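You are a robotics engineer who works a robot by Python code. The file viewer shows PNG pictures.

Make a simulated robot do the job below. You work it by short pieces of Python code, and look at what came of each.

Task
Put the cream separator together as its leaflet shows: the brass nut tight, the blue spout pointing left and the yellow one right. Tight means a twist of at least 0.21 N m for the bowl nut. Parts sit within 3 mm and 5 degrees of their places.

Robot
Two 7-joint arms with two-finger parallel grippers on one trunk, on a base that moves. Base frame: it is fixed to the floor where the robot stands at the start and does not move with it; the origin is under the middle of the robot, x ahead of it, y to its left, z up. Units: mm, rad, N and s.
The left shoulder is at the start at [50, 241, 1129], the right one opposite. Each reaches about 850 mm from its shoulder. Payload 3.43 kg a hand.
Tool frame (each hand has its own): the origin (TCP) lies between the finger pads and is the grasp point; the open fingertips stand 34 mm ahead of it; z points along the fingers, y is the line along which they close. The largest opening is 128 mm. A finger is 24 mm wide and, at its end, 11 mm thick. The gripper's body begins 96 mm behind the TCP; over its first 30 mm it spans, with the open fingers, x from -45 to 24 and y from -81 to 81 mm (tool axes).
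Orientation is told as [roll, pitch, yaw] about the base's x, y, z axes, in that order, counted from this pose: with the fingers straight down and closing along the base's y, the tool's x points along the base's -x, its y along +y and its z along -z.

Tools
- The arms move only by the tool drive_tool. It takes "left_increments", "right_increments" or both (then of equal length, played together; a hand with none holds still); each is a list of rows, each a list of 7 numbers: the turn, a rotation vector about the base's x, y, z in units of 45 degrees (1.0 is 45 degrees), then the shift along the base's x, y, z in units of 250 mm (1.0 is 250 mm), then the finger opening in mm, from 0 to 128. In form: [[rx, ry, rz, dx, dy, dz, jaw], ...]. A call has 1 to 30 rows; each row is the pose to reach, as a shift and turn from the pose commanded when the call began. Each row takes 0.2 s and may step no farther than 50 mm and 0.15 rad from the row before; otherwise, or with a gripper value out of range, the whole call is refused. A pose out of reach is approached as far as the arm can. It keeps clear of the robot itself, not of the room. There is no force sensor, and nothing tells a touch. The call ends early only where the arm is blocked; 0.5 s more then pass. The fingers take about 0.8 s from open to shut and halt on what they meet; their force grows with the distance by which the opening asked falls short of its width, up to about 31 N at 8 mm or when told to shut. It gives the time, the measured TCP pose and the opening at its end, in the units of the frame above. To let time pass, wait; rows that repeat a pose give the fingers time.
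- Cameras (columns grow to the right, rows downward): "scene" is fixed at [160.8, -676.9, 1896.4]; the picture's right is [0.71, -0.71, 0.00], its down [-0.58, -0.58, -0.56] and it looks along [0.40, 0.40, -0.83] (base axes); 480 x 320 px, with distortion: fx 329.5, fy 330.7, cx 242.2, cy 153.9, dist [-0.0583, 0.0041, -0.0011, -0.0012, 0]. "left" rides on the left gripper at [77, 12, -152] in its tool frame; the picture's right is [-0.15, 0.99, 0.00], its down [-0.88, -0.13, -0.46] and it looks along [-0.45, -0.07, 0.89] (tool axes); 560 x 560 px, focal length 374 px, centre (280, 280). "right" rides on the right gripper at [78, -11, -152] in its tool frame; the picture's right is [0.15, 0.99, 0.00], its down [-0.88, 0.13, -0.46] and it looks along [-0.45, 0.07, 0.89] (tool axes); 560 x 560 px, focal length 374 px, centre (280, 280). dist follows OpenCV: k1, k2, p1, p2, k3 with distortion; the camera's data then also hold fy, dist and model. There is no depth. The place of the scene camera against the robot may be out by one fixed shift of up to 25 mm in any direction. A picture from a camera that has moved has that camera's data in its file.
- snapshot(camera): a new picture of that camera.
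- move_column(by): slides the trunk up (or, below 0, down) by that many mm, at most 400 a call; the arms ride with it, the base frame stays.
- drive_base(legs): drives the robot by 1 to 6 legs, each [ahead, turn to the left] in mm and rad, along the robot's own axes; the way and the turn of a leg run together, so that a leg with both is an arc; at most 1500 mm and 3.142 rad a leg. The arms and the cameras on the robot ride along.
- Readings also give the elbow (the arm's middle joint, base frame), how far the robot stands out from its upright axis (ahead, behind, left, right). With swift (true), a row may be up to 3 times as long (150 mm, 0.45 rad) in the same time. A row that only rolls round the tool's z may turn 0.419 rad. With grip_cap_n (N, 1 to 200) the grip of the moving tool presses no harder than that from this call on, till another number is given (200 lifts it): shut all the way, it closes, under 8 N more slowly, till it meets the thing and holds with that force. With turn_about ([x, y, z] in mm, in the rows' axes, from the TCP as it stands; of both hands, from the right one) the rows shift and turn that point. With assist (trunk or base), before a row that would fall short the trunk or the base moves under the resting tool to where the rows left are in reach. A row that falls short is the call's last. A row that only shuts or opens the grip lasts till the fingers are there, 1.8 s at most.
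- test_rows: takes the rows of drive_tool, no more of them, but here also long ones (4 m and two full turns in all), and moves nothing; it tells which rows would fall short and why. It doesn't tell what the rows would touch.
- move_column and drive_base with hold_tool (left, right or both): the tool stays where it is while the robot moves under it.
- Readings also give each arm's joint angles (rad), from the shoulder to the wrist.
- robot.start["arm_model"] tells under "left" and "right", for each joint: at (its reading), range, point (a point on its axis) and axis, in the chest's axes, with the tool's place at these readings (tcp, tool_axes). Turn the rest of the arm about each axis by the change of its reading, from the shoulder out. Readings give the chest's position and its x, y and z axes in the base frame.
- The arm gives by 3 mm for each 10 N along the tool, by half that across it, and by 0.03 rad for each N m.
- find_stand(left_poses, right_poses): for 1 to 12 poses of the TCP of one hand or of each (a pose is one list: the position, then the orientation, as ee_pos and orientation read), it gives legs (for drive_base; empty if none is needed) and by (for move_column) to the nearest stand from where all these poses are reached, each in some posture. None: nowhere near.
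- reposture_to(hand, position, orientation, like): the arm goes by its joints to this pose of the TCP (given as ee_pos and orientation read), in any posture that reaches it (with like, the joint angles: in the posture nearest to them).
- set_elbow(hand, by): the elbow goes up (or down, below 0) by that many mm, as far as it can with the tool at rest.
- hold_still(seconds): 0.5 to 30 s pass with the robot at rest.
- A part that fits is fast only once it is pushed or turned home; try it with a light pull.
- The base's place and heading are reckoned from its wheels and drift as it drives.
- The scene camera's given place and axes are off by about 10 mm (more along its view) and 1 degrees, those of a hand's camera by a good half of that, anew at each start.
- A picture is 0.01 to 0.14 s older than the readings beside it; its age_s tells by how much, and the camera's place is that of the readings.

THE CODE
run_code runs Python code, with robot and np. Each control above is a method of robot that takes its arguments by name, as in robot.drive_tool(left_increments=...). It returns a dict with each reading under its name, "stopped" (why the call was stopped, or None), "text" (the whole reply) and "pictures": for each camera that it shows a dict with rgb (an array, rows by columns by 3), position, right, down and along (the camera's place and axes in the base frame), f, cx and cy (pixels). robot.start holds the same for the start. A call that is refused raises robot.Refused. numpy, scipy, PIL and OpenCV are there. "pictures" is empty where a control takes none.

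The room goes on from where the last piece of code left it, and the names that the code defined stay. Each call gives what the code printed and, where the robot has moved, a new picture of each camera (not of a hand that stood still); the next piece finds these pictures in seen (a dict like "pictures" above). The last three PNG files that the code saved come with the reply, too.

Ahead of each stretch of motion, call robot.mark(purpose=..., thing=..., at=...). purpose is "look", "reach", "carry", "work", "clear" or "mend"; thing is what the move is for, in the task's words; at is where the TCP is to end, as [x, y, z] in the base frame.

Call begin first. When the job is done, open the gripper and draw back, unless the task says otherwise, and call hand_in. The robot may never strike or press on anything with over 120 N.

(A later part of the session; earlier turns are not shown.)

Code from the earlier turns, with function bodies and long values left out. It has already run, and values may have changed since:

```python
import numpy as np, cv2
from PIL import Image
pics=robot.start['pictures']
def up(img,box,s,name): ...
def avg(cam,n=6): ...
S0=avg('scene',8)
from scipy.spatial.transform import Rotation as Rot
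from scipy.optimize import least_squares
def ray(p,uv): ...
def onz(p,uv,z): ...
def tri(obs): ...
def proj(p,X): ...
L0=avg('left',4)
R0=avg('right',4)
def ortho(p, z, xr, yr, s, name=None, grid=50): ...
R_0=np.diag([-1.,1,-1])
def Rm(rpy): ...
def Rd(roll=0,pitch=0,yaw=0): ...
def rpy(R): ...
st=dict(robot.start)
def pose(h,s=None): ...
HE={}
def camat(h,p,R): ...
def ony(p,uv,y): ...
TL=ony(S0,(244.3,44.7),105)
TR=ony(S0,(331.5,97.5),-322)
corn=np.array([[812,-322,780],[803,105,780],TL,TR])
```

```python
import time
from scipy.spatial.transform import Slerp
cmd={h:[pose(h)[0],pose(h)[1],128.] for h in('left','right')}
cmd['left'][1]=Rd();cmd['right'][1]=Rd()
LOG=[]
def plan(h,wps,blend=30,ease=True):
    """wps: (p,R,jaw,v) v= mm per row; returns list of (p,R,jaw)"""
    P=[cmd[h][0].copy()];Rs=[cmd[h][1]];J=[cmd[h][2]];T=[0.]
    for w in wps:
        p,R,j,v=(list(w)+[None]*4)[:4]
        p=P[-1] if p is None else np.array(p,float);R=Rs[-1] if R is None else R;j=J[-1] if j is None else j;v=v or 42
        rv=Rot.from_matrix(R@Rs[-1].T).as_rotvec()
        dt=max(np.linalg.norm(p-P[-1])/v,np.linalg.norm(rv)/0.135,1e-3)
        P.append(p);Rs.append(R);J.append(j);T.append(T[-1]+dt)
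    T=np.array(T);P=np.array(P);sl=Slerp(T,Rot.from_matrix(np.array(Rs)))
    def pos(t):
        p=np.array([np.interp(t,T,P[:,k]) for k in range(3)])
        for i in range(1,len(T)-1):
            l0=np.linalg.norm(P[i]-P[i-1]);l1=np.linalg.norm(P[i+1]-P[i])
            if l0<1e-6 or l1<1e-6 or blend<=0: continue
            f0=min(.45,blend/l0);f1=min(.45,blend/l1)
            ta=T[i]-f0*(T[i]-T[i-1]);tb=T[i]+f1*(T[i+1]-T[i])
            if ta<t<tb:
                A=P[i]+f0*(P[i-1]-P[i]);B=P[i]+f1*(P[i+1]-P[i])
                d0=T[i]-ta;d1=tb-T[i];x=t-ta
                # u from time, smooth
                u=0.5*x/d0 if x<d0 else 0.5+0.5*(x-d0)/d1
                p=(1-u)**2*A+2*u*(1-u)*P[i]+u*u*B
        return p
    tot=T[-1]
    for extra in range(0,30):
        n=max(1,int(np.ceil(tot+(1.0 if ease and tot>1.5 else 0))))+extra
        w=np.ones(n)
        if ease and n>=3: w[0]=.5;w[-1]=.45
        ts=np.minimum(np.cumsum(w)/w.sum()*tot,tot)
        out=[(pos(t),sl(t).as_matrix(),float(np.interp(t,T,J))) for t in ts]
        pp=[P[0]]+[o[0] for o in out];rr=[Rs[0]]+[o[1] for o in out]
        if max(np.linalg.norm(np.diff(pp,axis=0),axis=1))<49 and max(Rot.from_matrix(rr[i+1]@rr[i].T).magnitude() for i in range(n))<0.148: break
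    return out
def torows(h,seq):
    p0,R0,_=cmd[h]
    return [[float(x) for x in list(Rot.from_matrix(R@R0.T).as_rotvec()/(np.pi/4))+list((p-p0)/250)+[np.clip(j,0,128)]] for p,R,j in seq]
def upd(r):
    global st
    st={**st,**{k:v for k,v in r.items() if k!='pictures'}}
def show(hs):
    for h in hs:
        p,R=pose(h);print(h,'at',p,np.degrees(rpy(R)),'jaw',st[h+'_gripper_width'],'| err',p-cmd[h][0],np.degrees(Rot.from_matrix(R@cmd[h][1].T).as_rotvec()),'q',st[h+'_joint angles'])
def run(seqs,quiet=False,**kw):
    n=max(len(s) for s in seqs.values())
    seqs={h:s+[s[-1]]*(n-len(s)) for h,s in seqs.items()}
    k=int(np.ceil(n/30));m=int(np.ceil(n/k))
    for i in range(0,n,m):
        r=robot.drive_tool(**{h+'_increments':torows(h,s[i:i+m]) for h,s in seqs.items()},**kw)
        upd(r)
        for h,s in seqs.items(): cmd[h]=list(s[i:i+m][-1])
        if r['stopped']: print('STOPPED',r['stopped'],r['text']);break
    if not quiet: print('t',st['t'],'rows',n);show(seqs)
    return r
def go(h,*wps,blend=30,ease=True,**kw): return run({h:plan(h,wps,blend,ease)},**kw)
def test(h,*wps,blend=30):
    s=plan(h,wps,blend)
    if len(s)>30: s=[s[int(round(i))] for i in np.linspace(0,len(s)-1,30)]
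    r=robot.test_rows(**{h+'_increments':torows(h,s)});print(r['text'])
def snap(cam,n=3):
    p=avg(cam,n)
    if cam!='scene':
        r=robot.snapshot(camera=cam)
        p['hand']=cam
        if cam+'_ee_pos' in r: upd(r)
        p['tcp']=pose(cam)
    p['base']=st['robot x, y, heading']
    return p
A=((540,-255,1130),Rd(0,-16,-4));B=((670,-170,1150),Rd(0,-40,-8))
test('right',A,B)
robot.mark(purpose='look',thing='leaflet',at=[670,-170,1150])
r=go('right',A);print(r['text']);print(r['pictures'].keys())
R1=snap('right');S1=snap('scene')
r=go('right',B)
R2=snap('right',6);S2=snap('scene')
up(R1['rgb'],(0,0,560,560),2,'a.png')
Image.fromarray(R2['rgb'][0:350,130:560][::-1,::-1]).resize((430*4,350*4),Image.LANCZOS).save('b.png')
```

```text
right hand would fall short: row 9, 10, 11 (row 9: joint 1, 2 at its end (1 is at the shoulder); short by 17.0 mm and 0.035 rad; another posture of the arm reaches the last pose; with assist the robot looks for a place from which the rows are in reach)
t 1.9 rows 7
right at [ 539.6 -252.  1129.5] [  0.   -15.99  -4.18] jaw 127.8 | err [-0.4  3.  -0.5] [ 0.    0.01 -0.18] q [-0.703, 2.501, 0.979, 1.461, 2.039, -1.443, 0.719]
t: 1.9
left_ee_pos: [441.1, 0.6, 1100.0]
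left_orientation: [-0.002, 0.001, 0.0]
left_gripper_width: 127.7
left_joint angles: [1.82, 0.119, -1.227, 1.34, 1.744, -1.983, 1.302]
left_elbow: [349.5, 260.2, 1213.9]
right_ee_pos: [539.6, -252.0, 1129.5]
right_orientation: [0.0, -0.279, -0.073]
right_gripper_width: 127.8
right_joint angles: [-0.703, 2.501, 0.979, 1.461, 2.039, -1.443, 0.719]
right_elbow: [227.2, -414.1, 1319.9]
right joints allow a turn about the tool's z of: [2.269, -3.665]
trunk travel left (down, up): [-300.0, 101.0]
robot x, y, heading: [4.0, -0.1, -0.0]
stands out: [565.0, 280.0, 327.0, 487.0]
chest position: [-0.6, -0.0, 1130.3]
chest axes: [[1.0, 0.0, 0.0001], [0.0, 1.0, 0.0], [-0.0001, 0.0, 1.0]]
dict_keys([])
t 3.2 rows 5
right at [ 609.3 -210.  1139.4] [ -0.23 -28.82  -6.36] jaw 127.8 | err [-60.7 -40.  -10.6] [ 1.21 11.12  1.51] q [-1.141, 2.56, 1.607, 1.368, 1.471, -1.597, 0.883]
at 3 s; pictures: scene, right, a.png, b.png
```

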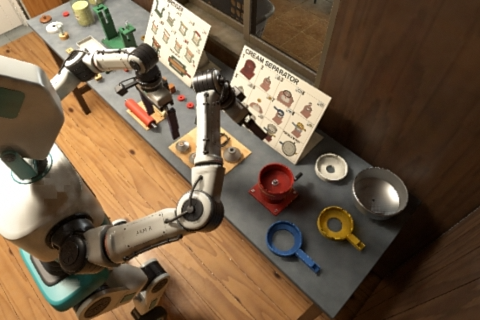

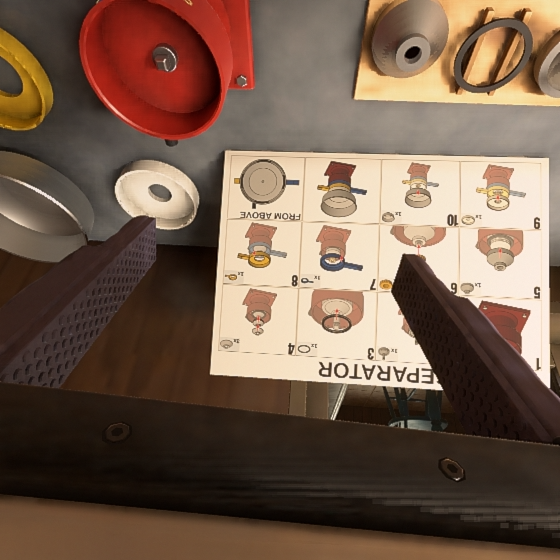

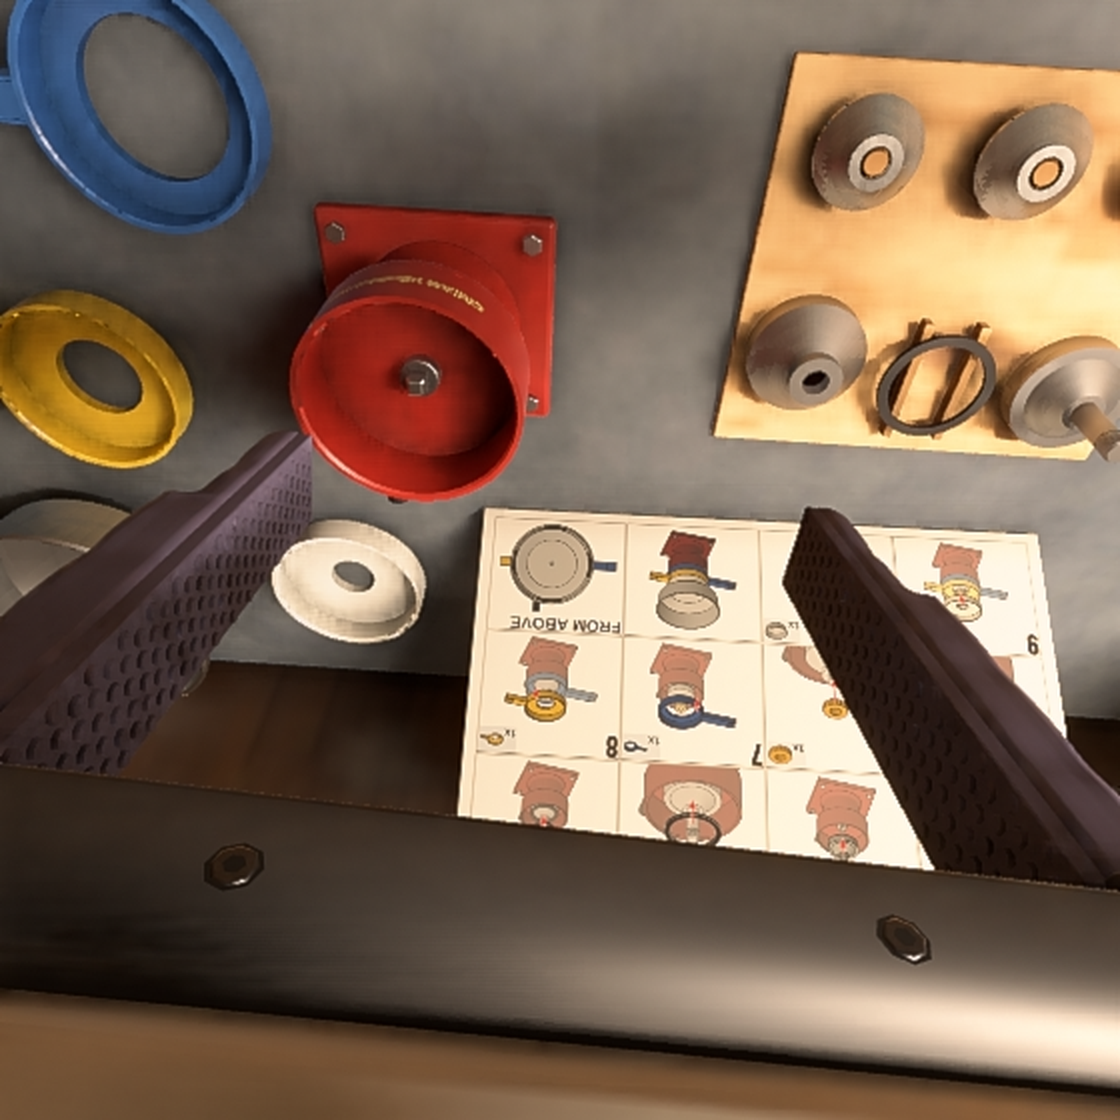

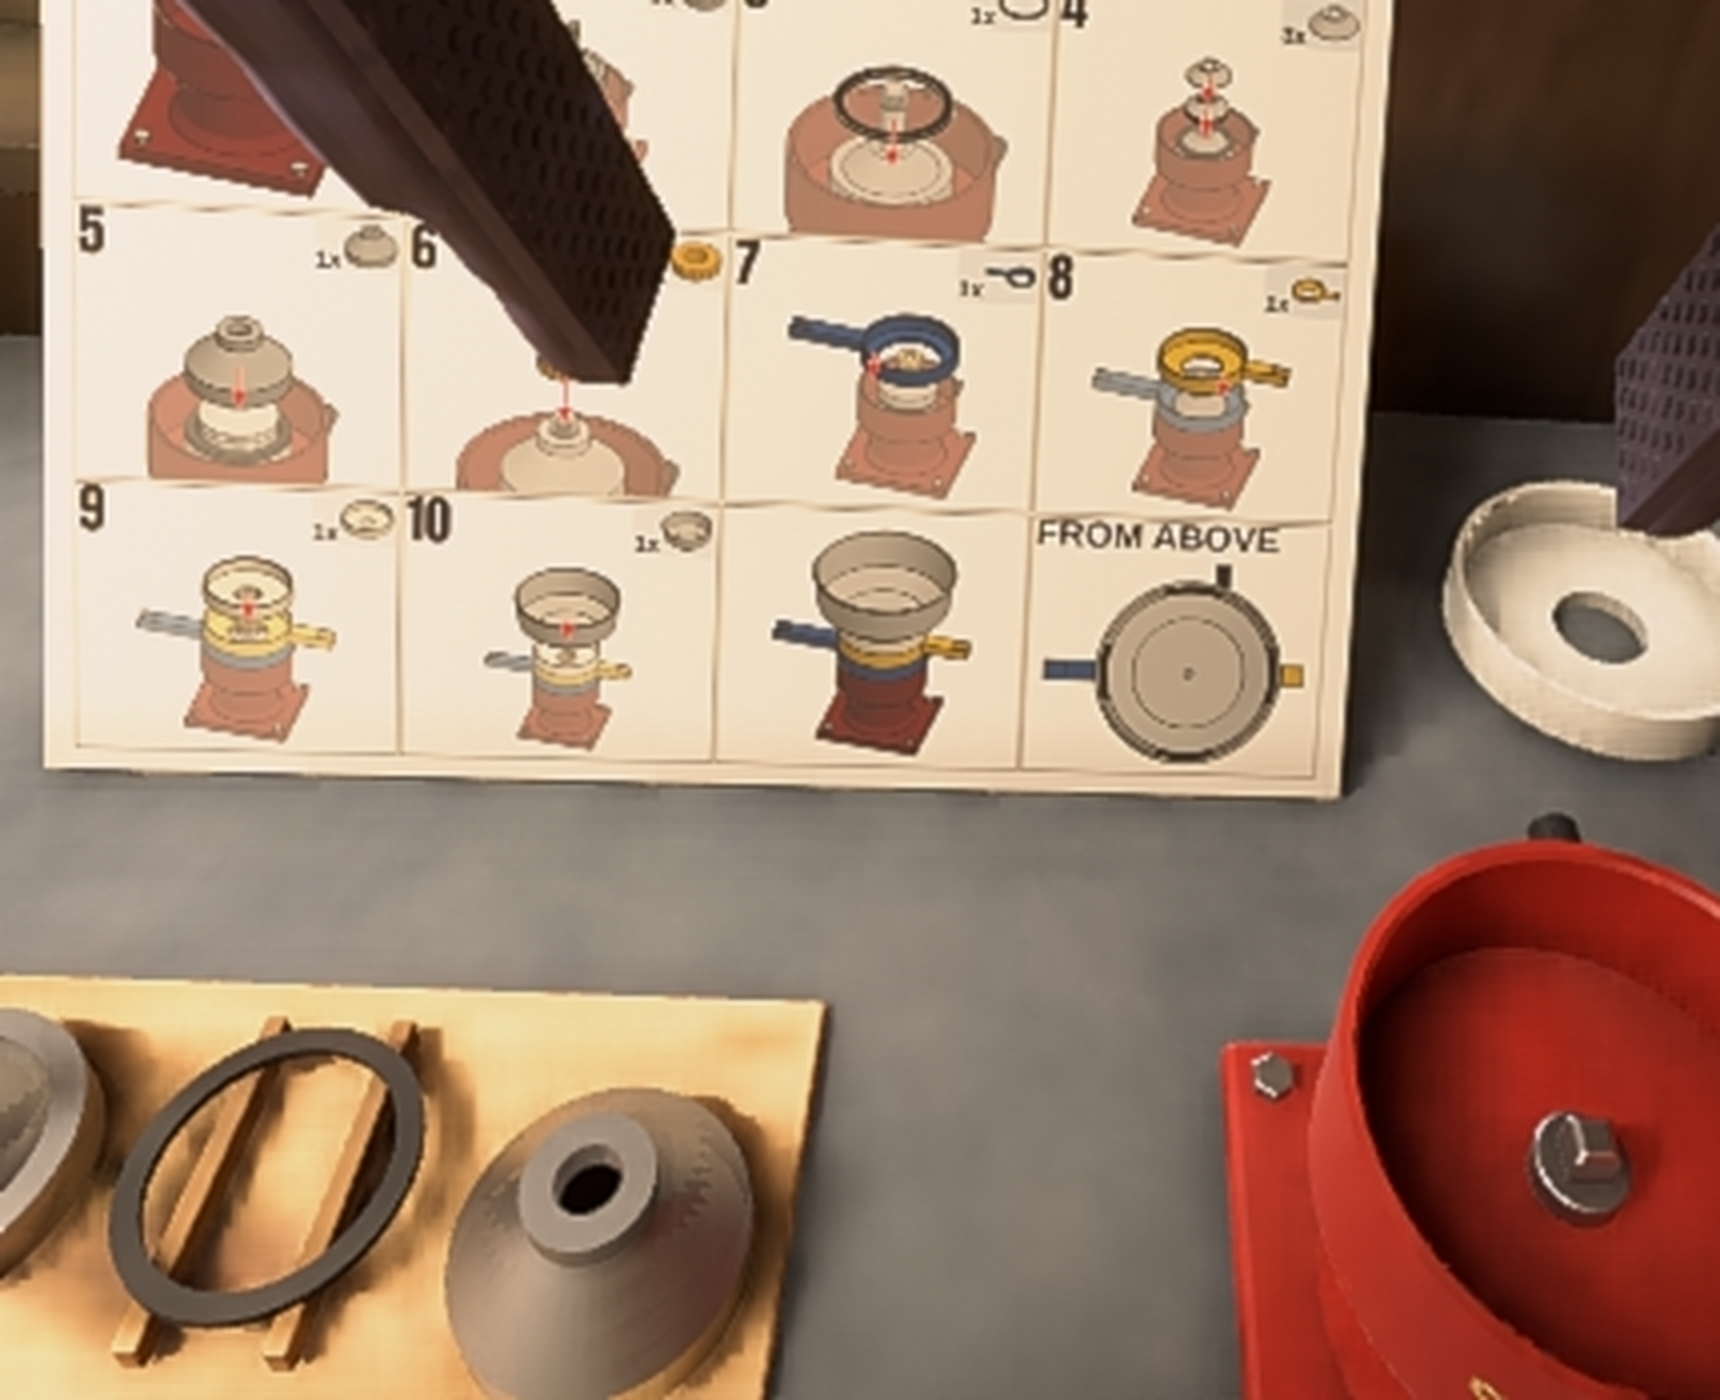

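```python
print(r['text'])
def rect(p,quad,W,H,name):
    M=cv2.getPerspectiveTransform(np.float32([[0,0],[W,0],[W,H],[0,H]]),np.float32(quad))
    im=cv2.warpPerspective(p['rgb'],M,(W,H),flags=cv2.INTER_LANCZOS4|cv2.WARP_INVERSE_MAP);Image.fromarray(im).save(name)
rect(R2,[(552,395),(211,375),(224,150),(549,157)],1700,1280,'a.png')
def crop(p,c,half,s,flip=False):
    M=np.float32([[1/s,0,c[0]-half],[0,1/s,c[1]-half]])
    im=cv2.warpAffine(p['rgb'],M,(int(2*half*s),int(2*half*s)),flags=cv2.INTER_CUBIC|cv2.WARP_INVERSE_MAP)
    return im[::-1,::-1].copy() if flip else im
def tile(ims,name,cols=3):
    ims=list(ims)
    while len(ims)%cols: ims.append(np.zeros_like(ims[0]))
    Image.fromarray(np.vstack([np.hstack(ims[i:i+cols]) for i in range(0,len(ims),cols)])).save(name)
tile([crop(R1,(420,410),35,7,True),crop(R1,(412,350),35,7,True),crop(R1,(210,188),17.5,14),crop(R2,(165,58),17.5,14),crop(R1,(535,200),35,7),crop(L0,(352,325),35,7)],'b.png')
tile([crop(S0,(143,38),12,20),crop(S2,(143,38),12,20),crop(S0,(98,77),12,20)],'c.png')
```

```text
t: 3.2
left_ee_pos: [440.9, 0.5, 1100.3]
left_orientation: [-0.002, 0.001, 0.0]
left_gripper_width: 127.7
left_joint angles: [1.822, 0.119, -1.225, 1.339, 1.745, -1.984, 1.302]
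left_elbow: [349.5, 260.2, 1213.9]
right_ee_pos: [609.3, -210.0, 1139.4]
right_orientation: [-0.004, -0.503, -0.111]
right_gripper_width: 127.8
right_joint angles: [-1.141, 2.56, 1.607, 1.368, 1.471, -1.597, 0.883]
right_elbow: [293.2, -395.2, 1242.6]
right hand out of reach, approached as far as the arm can: row 3 (row 3: joint 1, 2 at its end (1 is at the shoulder); short by 16.0 mm and 0.035 rad)
right joints allow a turn about the tool's z of: [2.094, -3.84]
trunk travel left (down, up): [-300.0, 101.0]
robot x, y, heading: [4.0, -0.1, -0.0]
stands out: [644.0, 280.0, 327.0, 458.0]
chest position: [-0.4, -0.5, 1129.5]
chest axes: [[1.0, -0.0001, 0.0003], [0.0001, 1.0, -0.0001], [-0.0003, 0.0001, 1.0]]
at 3 s; pictures: a.png, b.png, c.png
```

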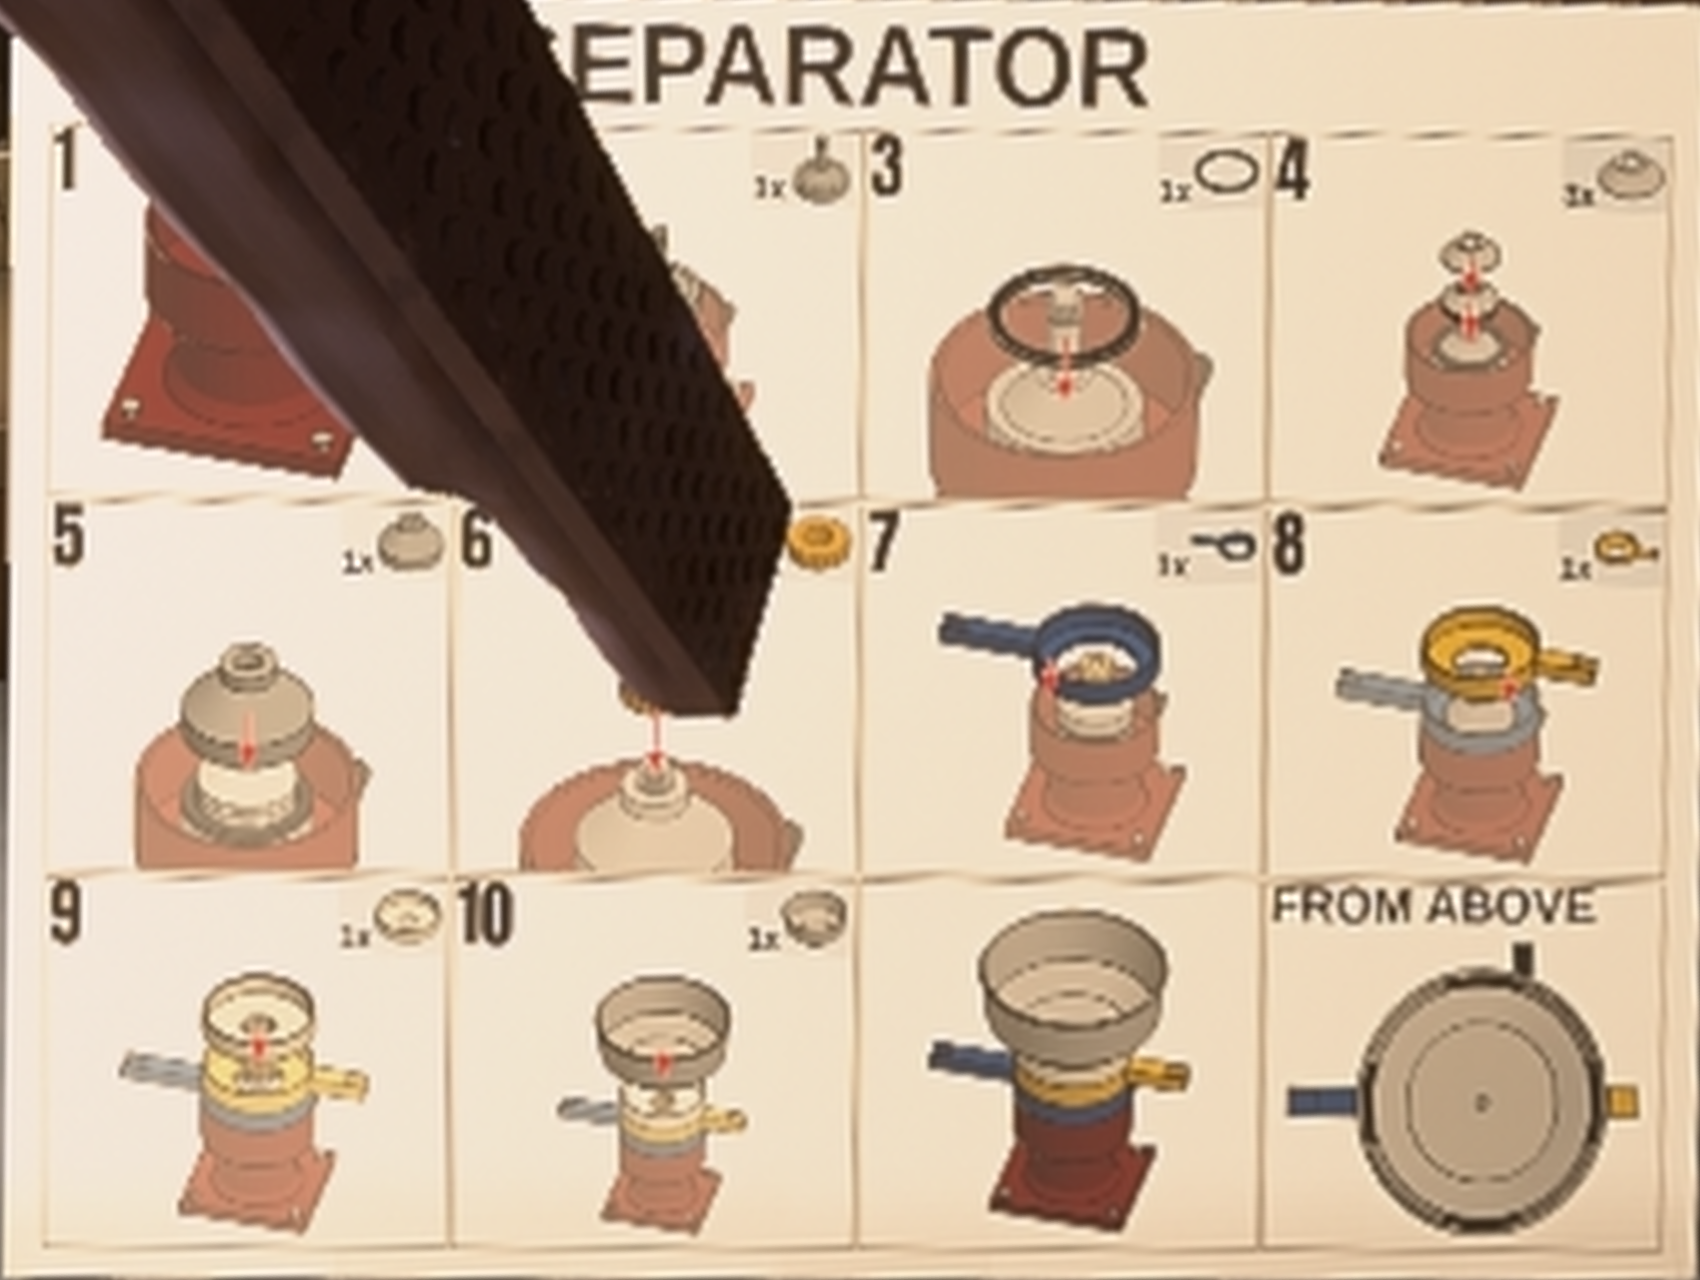

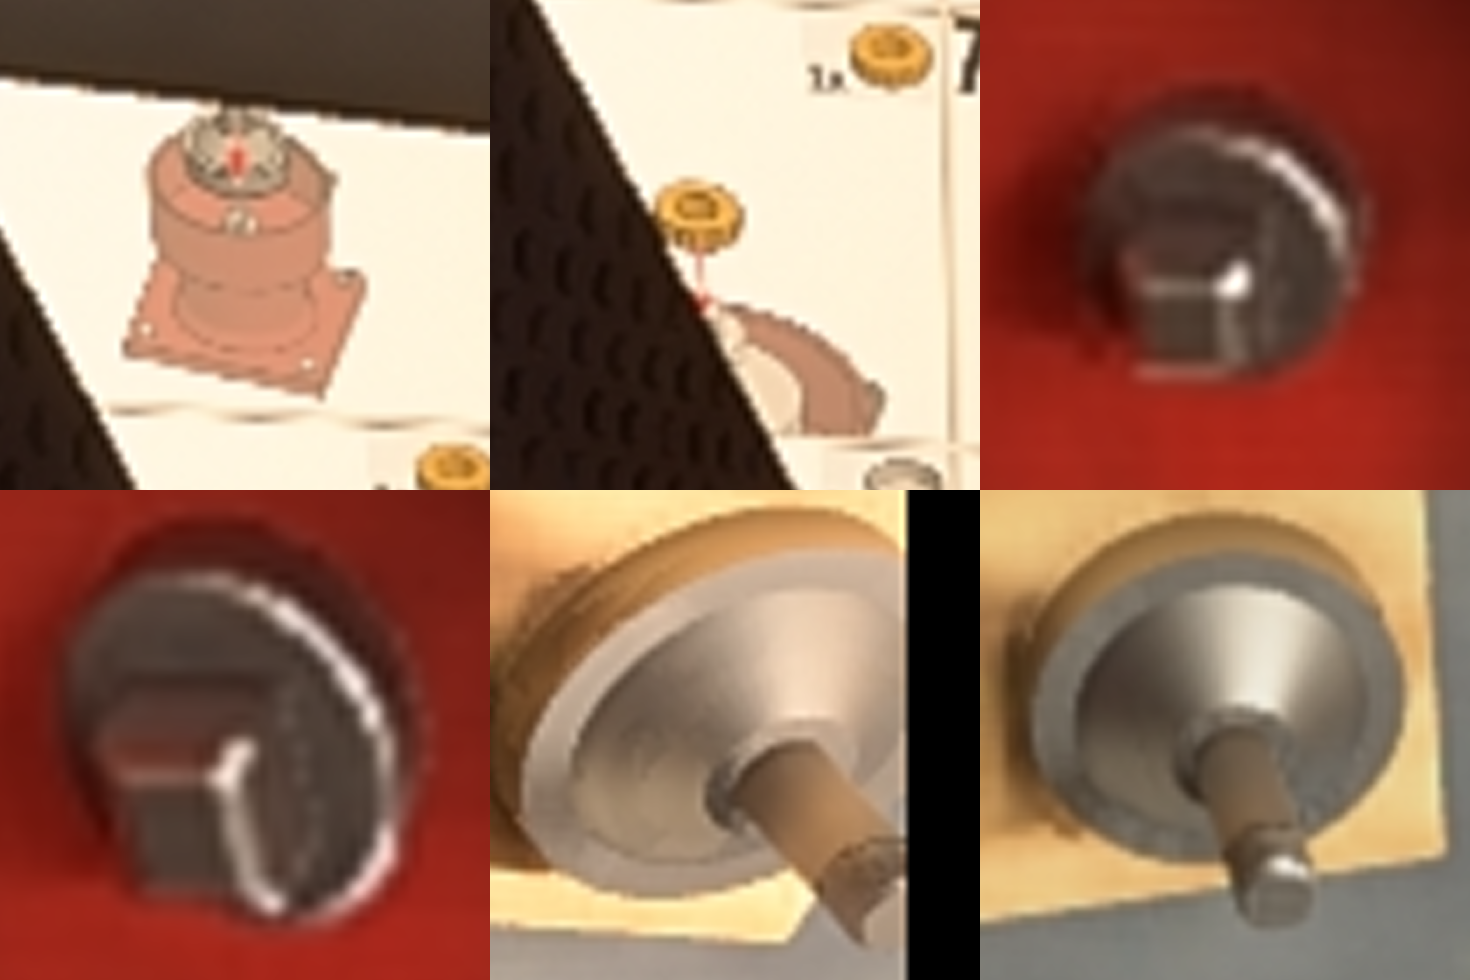

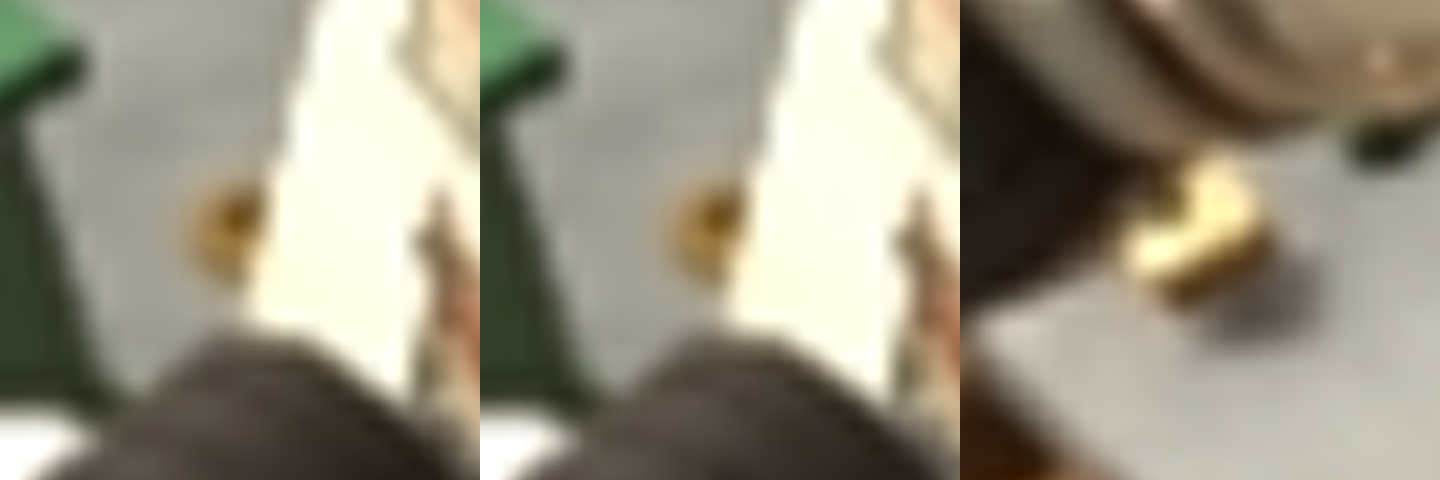

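```python
cmd['right'][0],cmd['right'][1]=pose('right')
L0['tcp']=pose('left',robot.start);R0['tcp']=pose('right',robot.start);L0['hand']='left';R0['hand']='right'
print('wall R',onz(R0,(72,0),0),onz(R0,(85,170),0),onz(R0,(78,95),0))
print('wheels',[onz(R0,uv,80) for uv in [(395,72),(360,60),(520,95),(480,85),(430,20)]])
print('wheels scene',[onz(S0,uv,z) for uv,z in [((135,240),80),((122,222),150),((95,315),80),((58,307),300),((21,255),300)]])
print('leg',onz(S0,(88.5,113),0),onz(R0,(150,160),300))
for nm,p in(('R',R0),('L',L0)):
    P,R=p['tcp'];print(nm,proj(p,[P+R@np.array([x,y,34.]) for y in(-64,64) for x in(12,-12)]).round(1).tolist())
tile([crop(R0,(150,240),40,8),crop(R0,(405,270),40,8),crop(L0,(165,280),40,8),crop(L0,(420,245),40,8)],'a.png',2)
up(S2['rgb'],(0,0,480,320),3,'b.png')
print(robot.find_stand(right_poses=[[860,785,816,0,0,0]])['text'])
print(robot.find_stand(left_poses=[[860,785,816,0,0,0]])['text'])
```

```text
wall R [ 116.84 -888.1     0.  ] [ 561.88 -894.85    0.  ] [ 345.6  -895.22    0.  ]
wheels [array([161.47, -15.76,  80.  ]), array([ 147.92, -114.65,   80.  ]), array([165.75, 337.59,  80.  ]), array([158.3 , 220.15,  80.  ]), array([37.61, 39.21, 80.  ])]
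wheels scene [array([185.32, 213.35,  80.  ]), array([192.52, 318.78, 150.  ]), array([-195.22,   28.84,   80.  ]), array([-258.51,   91.15,  300.  ]), array([-276.66,  442.17,  300.  ])]
leg [ 508.18 1345.92    0.  ] [ 437.43 -596.91  300.  ]
R [[157.2, 214.5], [157.4, 257.2], [399.8, 248.2], [387.5, 287.4]]
L [[156.4, 246.4], [168.9, 285.4], [396.4, 212.4], [396.7, 254.7]]
legs: [[0.0, 1.326], [927.7, 0.0], [0.0, -0.803]]
by: 0.0
legs: [[0.0, 1.166], [571.2, 0.0], [0.0, -1.689]]
by: 0.0
at 3 s; pictures: scene, a.png, b.png
```

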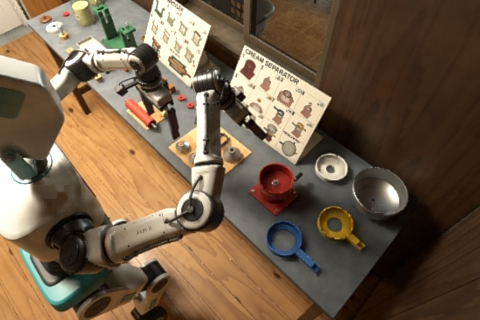

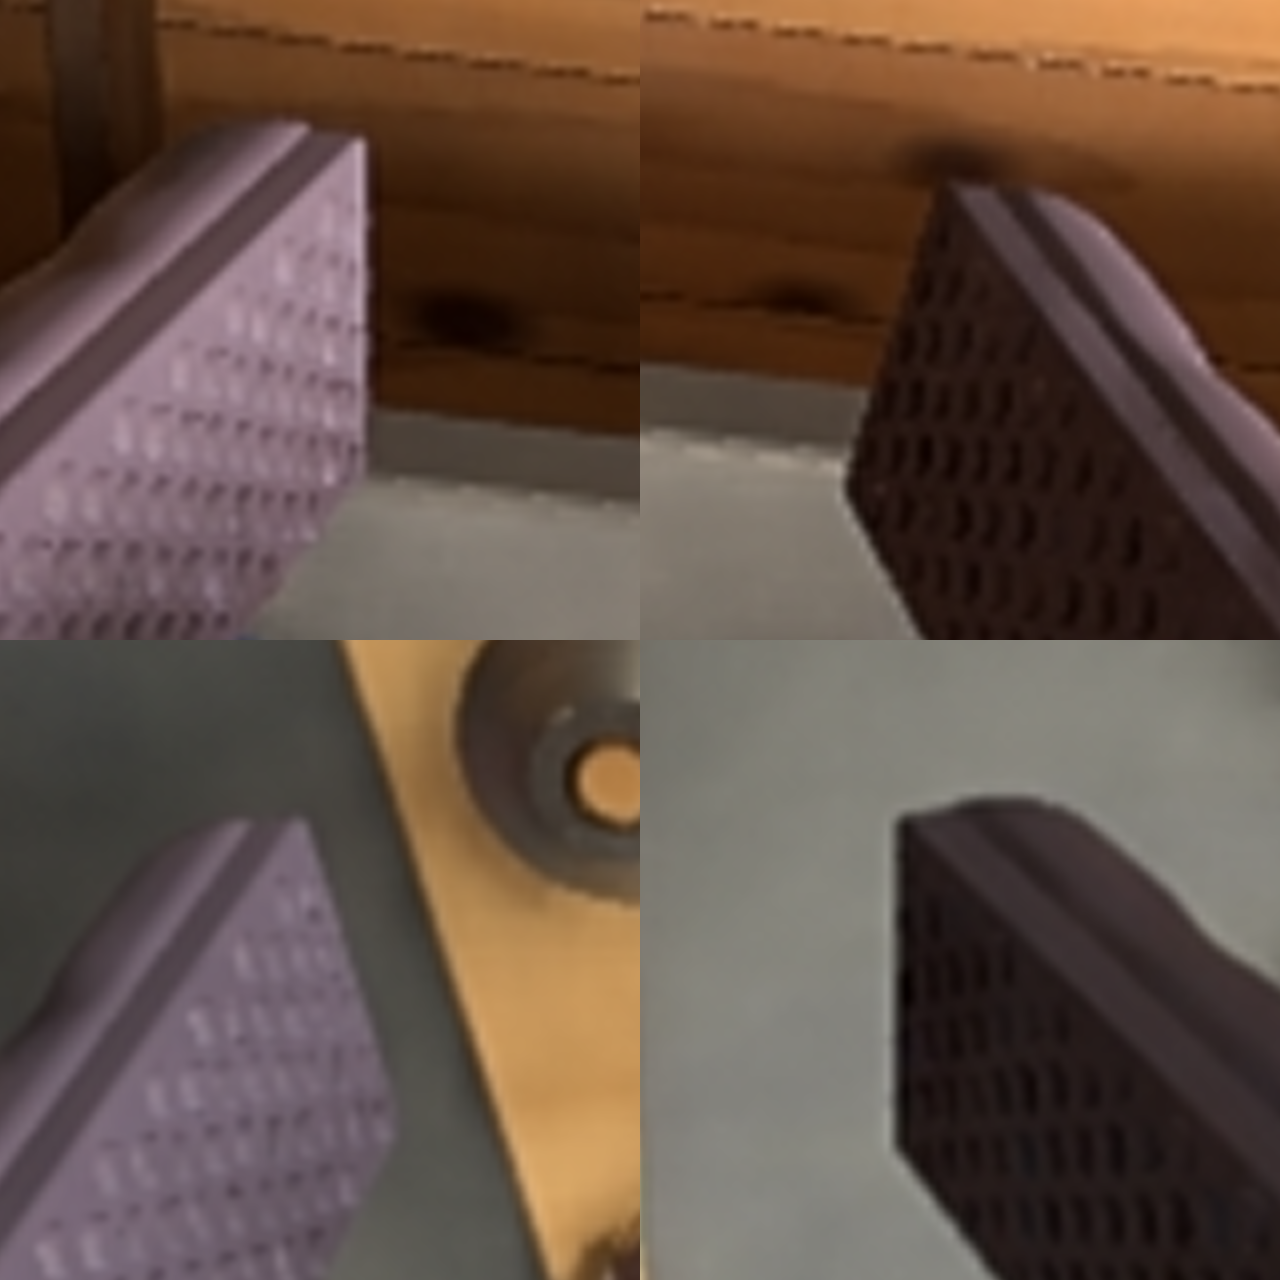

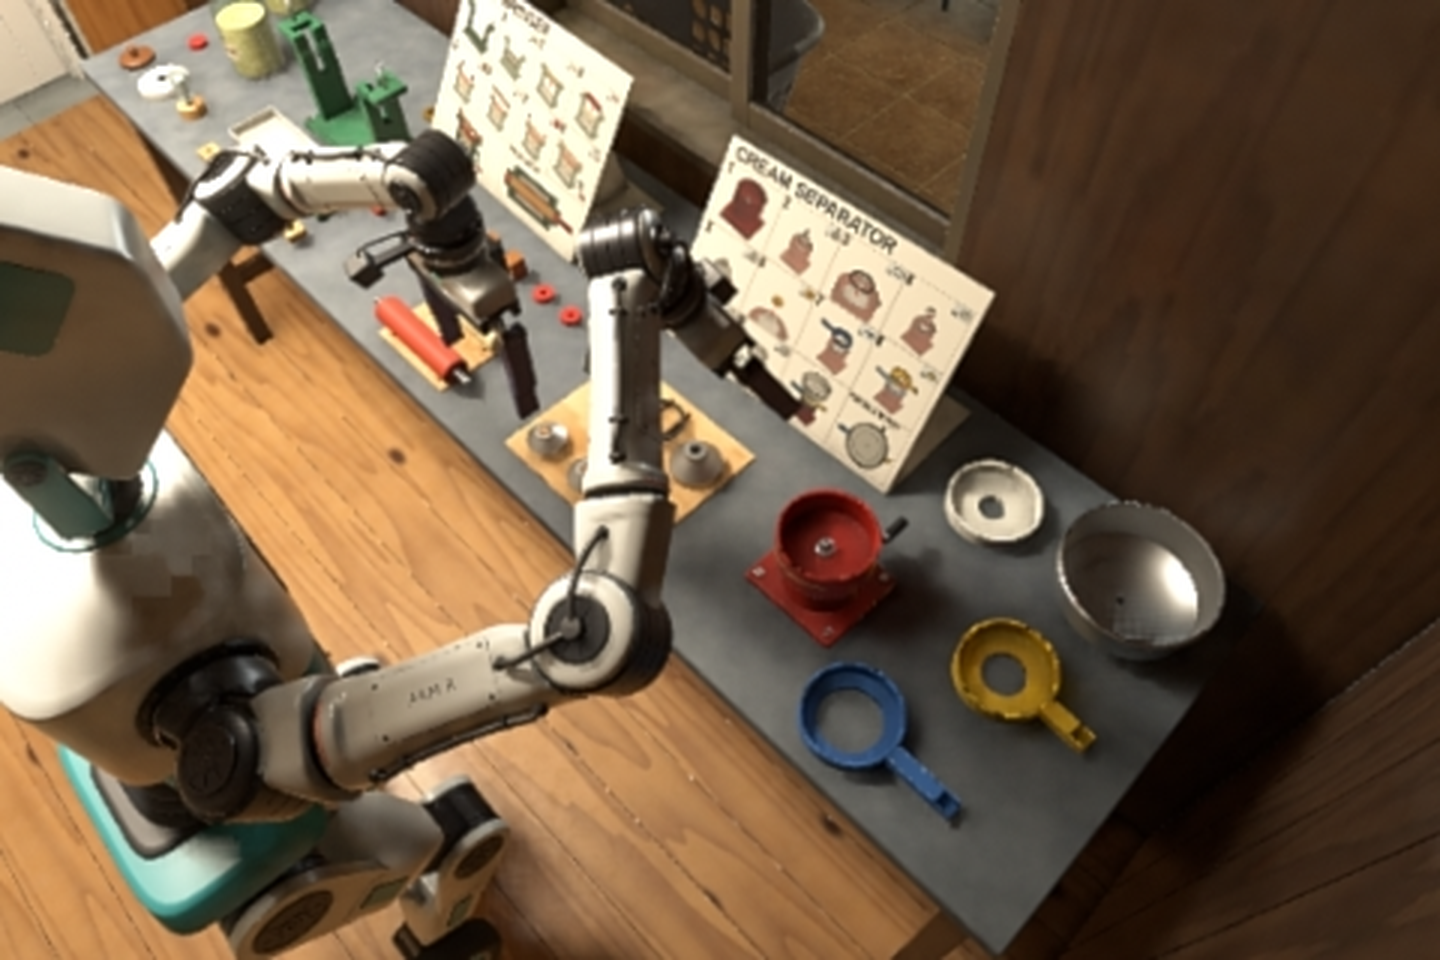

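```python
V={'S0':S0,'R0':R0,'R1':R1,'R2':R2,'L0':L0}
guess={
'bNR':{'S0':(209.5,186),'R0':(376,314.3),'R1':(397.5,26),'L0':(163.8,224.5)},
'bFR':{'S0':(251,152),'R1':(356,217.5),'R2':(353,99),'L0':(209.3,366.5)},
'bFL':{'S0':(209,117.3),'R1':(542,229),'L0':(383.5,341.5)},
'bNL':{'S0':(168,147),'L0':(374,188.5)},
'lBR':{'S0':(295,164),'R1':(242,253.5),'R2':(224,150),'L0':(123.8,417.5)},
'lBL':{'S0':(220.5,109),'R1':(518,266),'R2':(548.5,157),'L0':(384,378)},
'lTR':{'S0':(331.3,97.3),'R2':(211,375)},
'lTL':{'S0':(244.3,44.5),'R2':(552,395)},
'sNR':{'S0':(275.7,210),'R0':(185.5,360.5),'R1':(167,115.5)},
'sNL':{'S0':(252.3,190),'R0':(268.5,369.2),'R1':(266,122)},
'sFL':{'R1':(266,201),'R2':(241.5,81)},
'd1':{'S0':(209.3,169),'R0':(406.8,357.2),'R1':(437.5,81),'L0':(202.3,257.8)},
'd2':{'R1':(522.5,86),'L0':(271.8,246.8)},
'd3':{'R0':(535.8,370.5),'L0':(343.8,234.8)},
'hood':{'S0':(231.5,149),'R1':(406.5,188.5),'R2':(412,53.5),'L0':(223,340)},
}
ims=[]
for k,d in guess.items():
    for v,uv in d.items():
        im=crop(V[v],uv,10,10);cv2.drawMarker(im,(100,100),(0,255,0),0,10,1);cv2.putText(im,k+' '+v,(3,14),0,.5,(0,255,255),1);ims.append(im)
tile(ims,'a.png',8)
```

```text
at 3 s; pictures: a.png
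```

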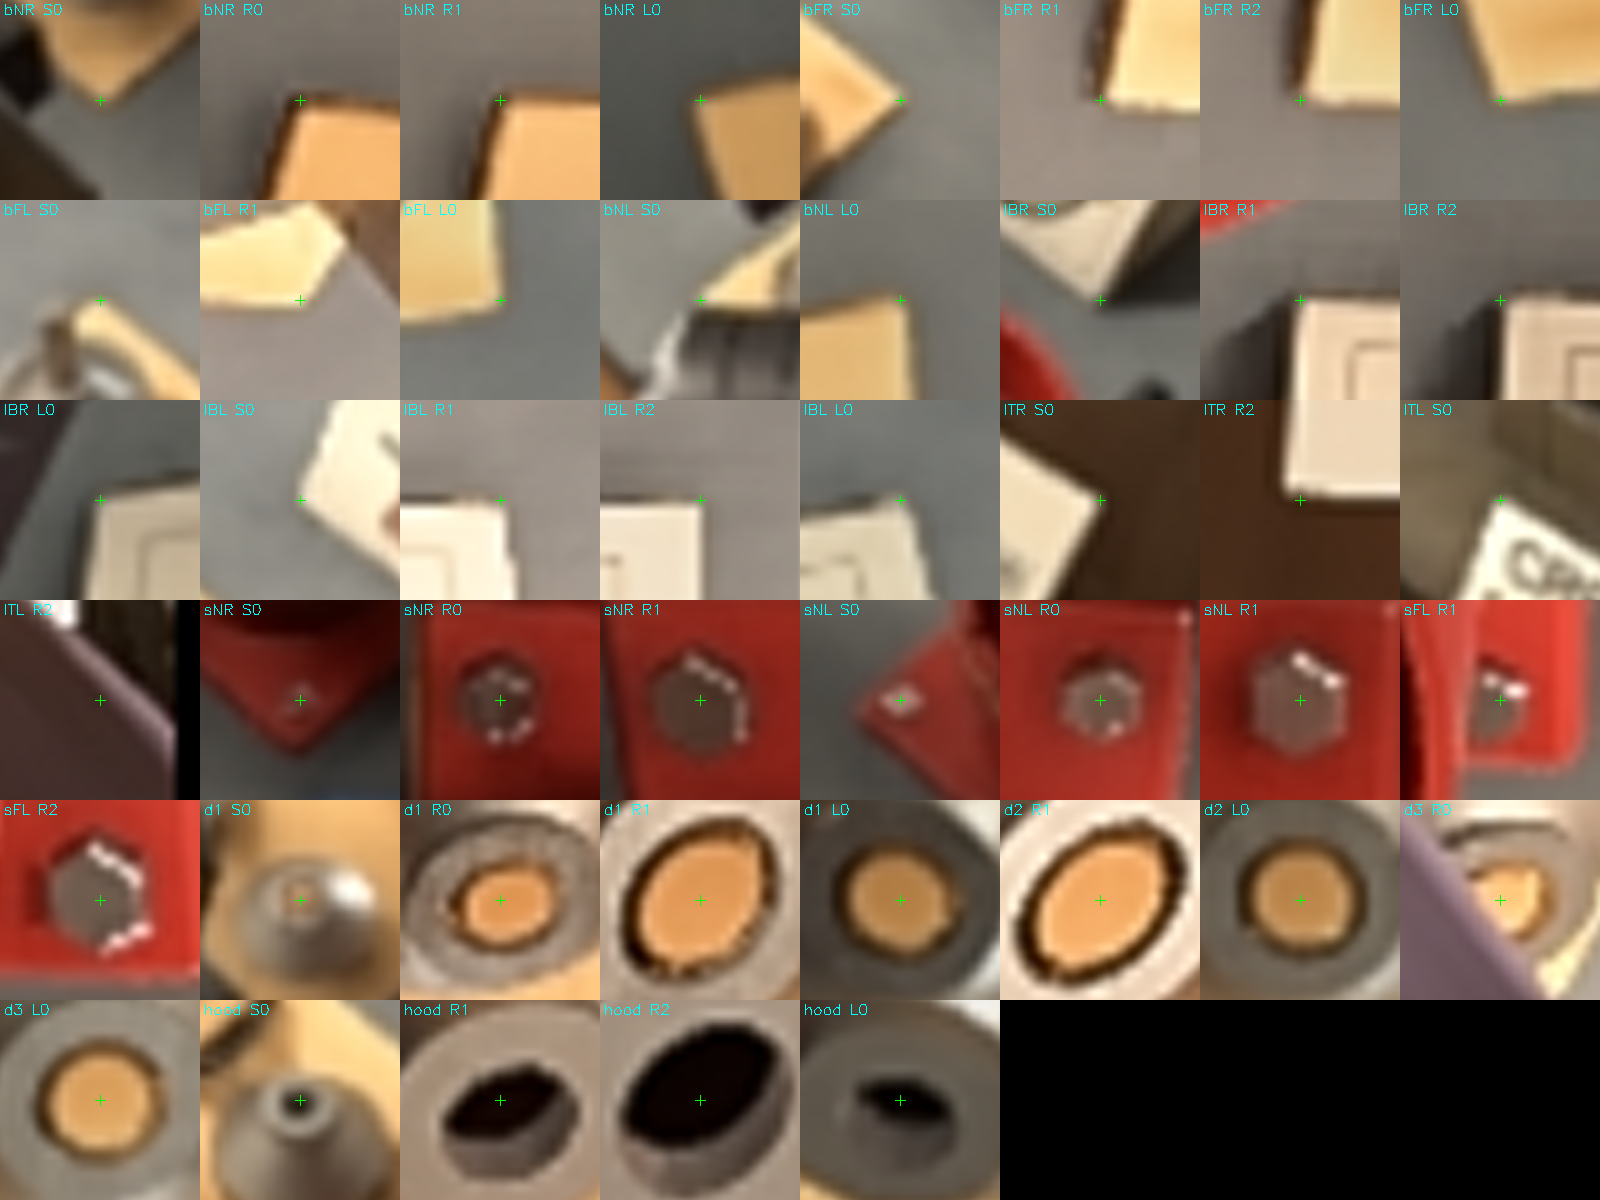

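```python
adj={('bNR','R0'):(0,.6),('bNR','R1'):(.4,.3),('bNR','L0'):(-.3,.3),('bNR','S0'):(.3,.6),('bFR','R1'):(.6,.8),('bFR','R2'):(.5,.2),('bFR','L0'):(0,.3),('bFL','R1'):(.5,.9),('bFL','L0'):(.3,.3),('bNL','L0'):(.2,-.3),('bNL','S0'):(-.3,0),
('lBR','R2'):(.4,0),('lBL','R1'):(.5,.4),('lBL','R2'):(.2,.4),('lBL','L0'):(.7,0),('lTR','R2'):(-1.4,-.6),('sNR','R1'):(0,.8),('sNR','R0'):(0,.5),('sNL','R0'):(0,.5),('sNL','R1'):(0,.5),('sFL','R1'):(-1.2,1),('sFL','R2'):(-.4,0),
('d1','R0'):(.7,.4),('d3','L0'):(.2,.2),('d3','R0'):(0,0),('hood','R1'):(1,2.3),('hood','R2'):(.7,.9),('hood','L0'):(.4,2.3),('hood','S0'):(-.2,.4)}
OBS={k:{v:np.array(uv)+adj.get((k,v),(0,0)) for v,uv in d.items()} for k,d in guess.items() if k!='lTL'}
def Cm(p): return np.stack([p['right'],p['down'],p['along']],1)
for v in('R0','R1','R2','L0'):
    P,R=V[v]['tcp'];print(v,R.T@(V[v]['position']-P),np.degrees(Rot.from_matrix(R.T@Cm(V[v])@HE[V[v]['hand']][1].T).as_rotvec()))
MNT={'right':[np.array([78,-11,-152.]),HE['right'][1]],'left':[np.array([77,12,-152.]),HE['left'][1]]}
CAL={'scene':np.zeros(6),'left':np.zeros(6),'right':np.zeros(6)}
def cor(p,cal=None):
    d=(cal or CAL)[p.get('hand','scene')];C=Cm(p);M=C@Rot.from_rotvec(d[3:]).as_matrix()
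    q=dict(p);q.update(position=np.array(p['position'])+C@d[:3],right=M[:,0],down=M[:,1],along=M[:,2]);return q
def toolcam(h):
    t,C=MNT[h];return dict(position=t,right=C[:,0],down=C[:,1],along=C[:,2],f=373.6,cx=280.,cy=280.,hand=h)
FING={'right':[(155.6,217.3),(156.0,259.6),(403.4,252.8),(390.7,291)],'left':[(162.8,262.3),(174.6,302),(412.2,227.3),(412,267.7)]}
FP=np.array([[x,y,34.] for y in(-63.9,63.9) for x in(12,-12)])
def BA(OBS,V,verbose=True):
    names=list(OBS);X0=np.array([tri([(cor(V[v]),uv) for v,uv in OBS[k].items()])[0] for k in names])
    def f(x,split=False):
        cal={'scene':x[:6],'left':x[6:12],'right':x[12:18]};X=x[21:].reshape(-1,3);fw=x[18:21]
        cams={v:cor(V[v],cal) for v in V};res=[]
        for k,P in zip(names,X):
            for v,uv in OBS[k].items(): res+=list((proj(cams[v],P)[0]-uv)/0.6)
        n=len(res)
        for h in FING: res+=list((proj(cor(toolcam(h),cal),FP+np.sign(FP)*fw)-np.array(FING[h])).ravel()/0.6)
        res+=list(x[:3]/18)+list(x[3:6]/0.015)+list(x[6:9]/5)+list(x[9:12]/0.009)+list(x[12:15]/5)+list(x[15:18]/0.009)+list(fw/np.array([1,.7,.7]))
        return (np.array(res),n) if split else np.array(res)
    s=least_squares(f,np.r_[CAL['scene'],CAL['left'],CAL['right'],np.zeros(3),X0.ravel()],loss='soft_l1',x_scale='jac')
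    x=s.x;cov=np.linalg.inv(s.jac.T@s.jac);sd=np.sqrt(np.diag(cov))
    for i,k in enumerate(('scene','left','right')):
        CAL[k]=x[6*i:6*i+6].copy();print(k,x[6*i:6*i+3],np.degrees(x[6*i+3:6*i+6]),'sd',sd[6*i:6*i+3],np.degrees(sd[6*i+3:6*i+6]))
    res,n=f(x,True);print('finger adj',x[18:21],'rms px',res[:n].std()*.6,'fing',res[n:n+16]*.6)
    return dict(zip(names,x[21:].reshape(-1,3)))
PT=BA(OBS,V)
for k,v in PT.items(): print(k,v)
```

```text
R0 [  77.83  -10.51 -151.07] [0. 0. 0.]
R1 [  78.64  -12.41 -152.56] [ 0.07 -0.1  -0.03]
R2 [  77.97  -11.35 -151.74] [0.1  0.03 0.03]
L0 [  76.84   12.47 -153.45] [-0.  0. -0.]
scene [-4.13  1.59 -6.23] [ 0.18 -0.76 -0.93] sd [10.92 10.33  7.18] [0.46 0.5  0.28]
left [-5.79 -7.07  3.83] [0.15 0.16 0.28] sd [0.97 1.06 1.89] [0.27 0.25 0.14]
right [ 1.93 -1.93  2.66] [ 0.02 -0.52 -0.21] sd [1.08 0.93 1.79] [0.24 0.28 0.11]
finger adj [-0.26  0.84 -0.22] rms px 0.15513651341478668 fing [ 0.04  0.28 -0.09 -0.14 -0.11 -0.31  0.18  0.07 -0.19  0.43  0.35 -0.93  0.04 -0.4  -0.16  0.99]
bNR [ 484.74 -154.59  802.1 ]
bFR [ 709.91 -149.91  804.41]
bFL [705.56 111.63 801.86]
bNL [477.75 105.2  804.03]
lBR [ 791.26 -311.79  804.16]
lBL [773.46 111.1  803.09]
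lTR [ 942.86 -305.19 1065.96]
sNR [ 587.38 -395.72  814.95]
sNL [ 584.47 -281.6   816.05]
sFL [ 688.52 -278.95  817.34]
d1 [ 523.16 -109.38  832.66]
d2 [521.19 -24.18 832.79]
d3 [519.81  62.07 831.97]
hood [ 639.76 -107.26  845.62]
at 3 s; pictures: none, as the robot has not moved
```

```python
Sc=cor(S0)
for n,uv,z in [('nut',(142.9,37.6),808),('wl BR',(190.5,86.7),803),('wl TR',(210.3,26),1066),('frame base a',(101.5,40.5),805),('frame base b',(106,47),805),('table edge',(171,149),800),('table edge',(333,317),800),('table edge',(28,21),800),('red',(276.3,178),935),('blue',(284,239),825),('yellow',(335.5,223),825),('white',(331.5,166.5),825),('tank',(380,191.5),880)]:
    print(n,onz(Sc,uv,z))
_=ortho(Sc,803,(550,1000),(550,1300),2,'a.png')
up(S0['rgb'],(80,0,180,70),14,'b.png')
AM=robot.start['arm_model']
def fk(h,q,full=False):
    m=AM[h];T=np.eye(4);pts=[]
    for i in range(7):
        a=np.array(m['axis'][i]);a=a/np.linalg.norm(a);p=np.array(m['point'][i])
        pts.append(T[:3,:3]@p+T[:3,3])
        R=Rot.from_rotvec(a*(q[i]-m['at'][i])).as_matrix();E=np.eye(4);E[:3,:3]=R;E[:3,3]=p-R@p;T=T@E
    P=T[:3,:3]@np.array(m['tcp'])+T[:3,3];R=T[:3,:3]@np.array(m['tool_axes']).T
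    return (P,R,np.array(pts)) if full else (P,R)
print(fk('right',st['right_joint angles'])[0]+st['chest position'],st['right_ee_pos'])
def tochest(P,R,base,cz=1129):
    Rb=Rot.from_euler('z',base[2]).as_matrix();return Rb.T@(np.array(P,float)-[base[0],base[1],cz]),Rb.T@R
def ik(h,P,R,base,q0,cz=1129,wc=3.):
    Pc,Rc=tochest(P,R,base,cz);rg=np.array(AM[h]['range']);mid=rg.mean(1);half=(rg[:,1]-rg[:,0])/2
    def f(q):
        p,r=fk(h,q);return np.r_[p-Pc,300*Rot.from_matrix(r@Rc.T).as_rotvec(),wc*((q-mid)/half)**3]
    s=least_squares(f,np.clip(q0,rg[:,0]+1e-3,rg[:,1]-1e-3),bounds=(rg[:,0],rg[:,1]),max_nfev=60)
    q=s.x;Rb=Rot.from_euler('z',base[2]).as_matrix();el=Rb@fk(h,q,True)[2][3]+[base[0],base[1],cz]
    return q,float(np.linalg.norm(s.fun[:6])),float(np.min(np.minimum(q-rg[:,0],rg[:,1]-q))),el
```

```text
nut [812.59 784.03 808.  ]
wl BR [765.5  314.49 803.  ]
wl TR [ 907.24  304.2  1066.  ]
frame base a [639.99 927.71 805.  ]
frame base b [629.03 860.53 805.  ]
table edge [483.35  90.48 800.  ]
table edge [ 458.69 -761.09  800.  ]
table edge [ 424.07 1421.2   800.  ]
red [ 628.04 -348.35  935.  ]
blue [ 526.29 -491.42  825.  ]
yellow [ 698.11 -578.28  825.  ]
white [ 874.05 -424.99  825.  ]
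tank [ 878.28 -622.13  880.  ]
[ 609.1  -211.09 1139.73] [609.3, -210.0, 1139.4]
at 3 s; pictures: a.png, b.png
```

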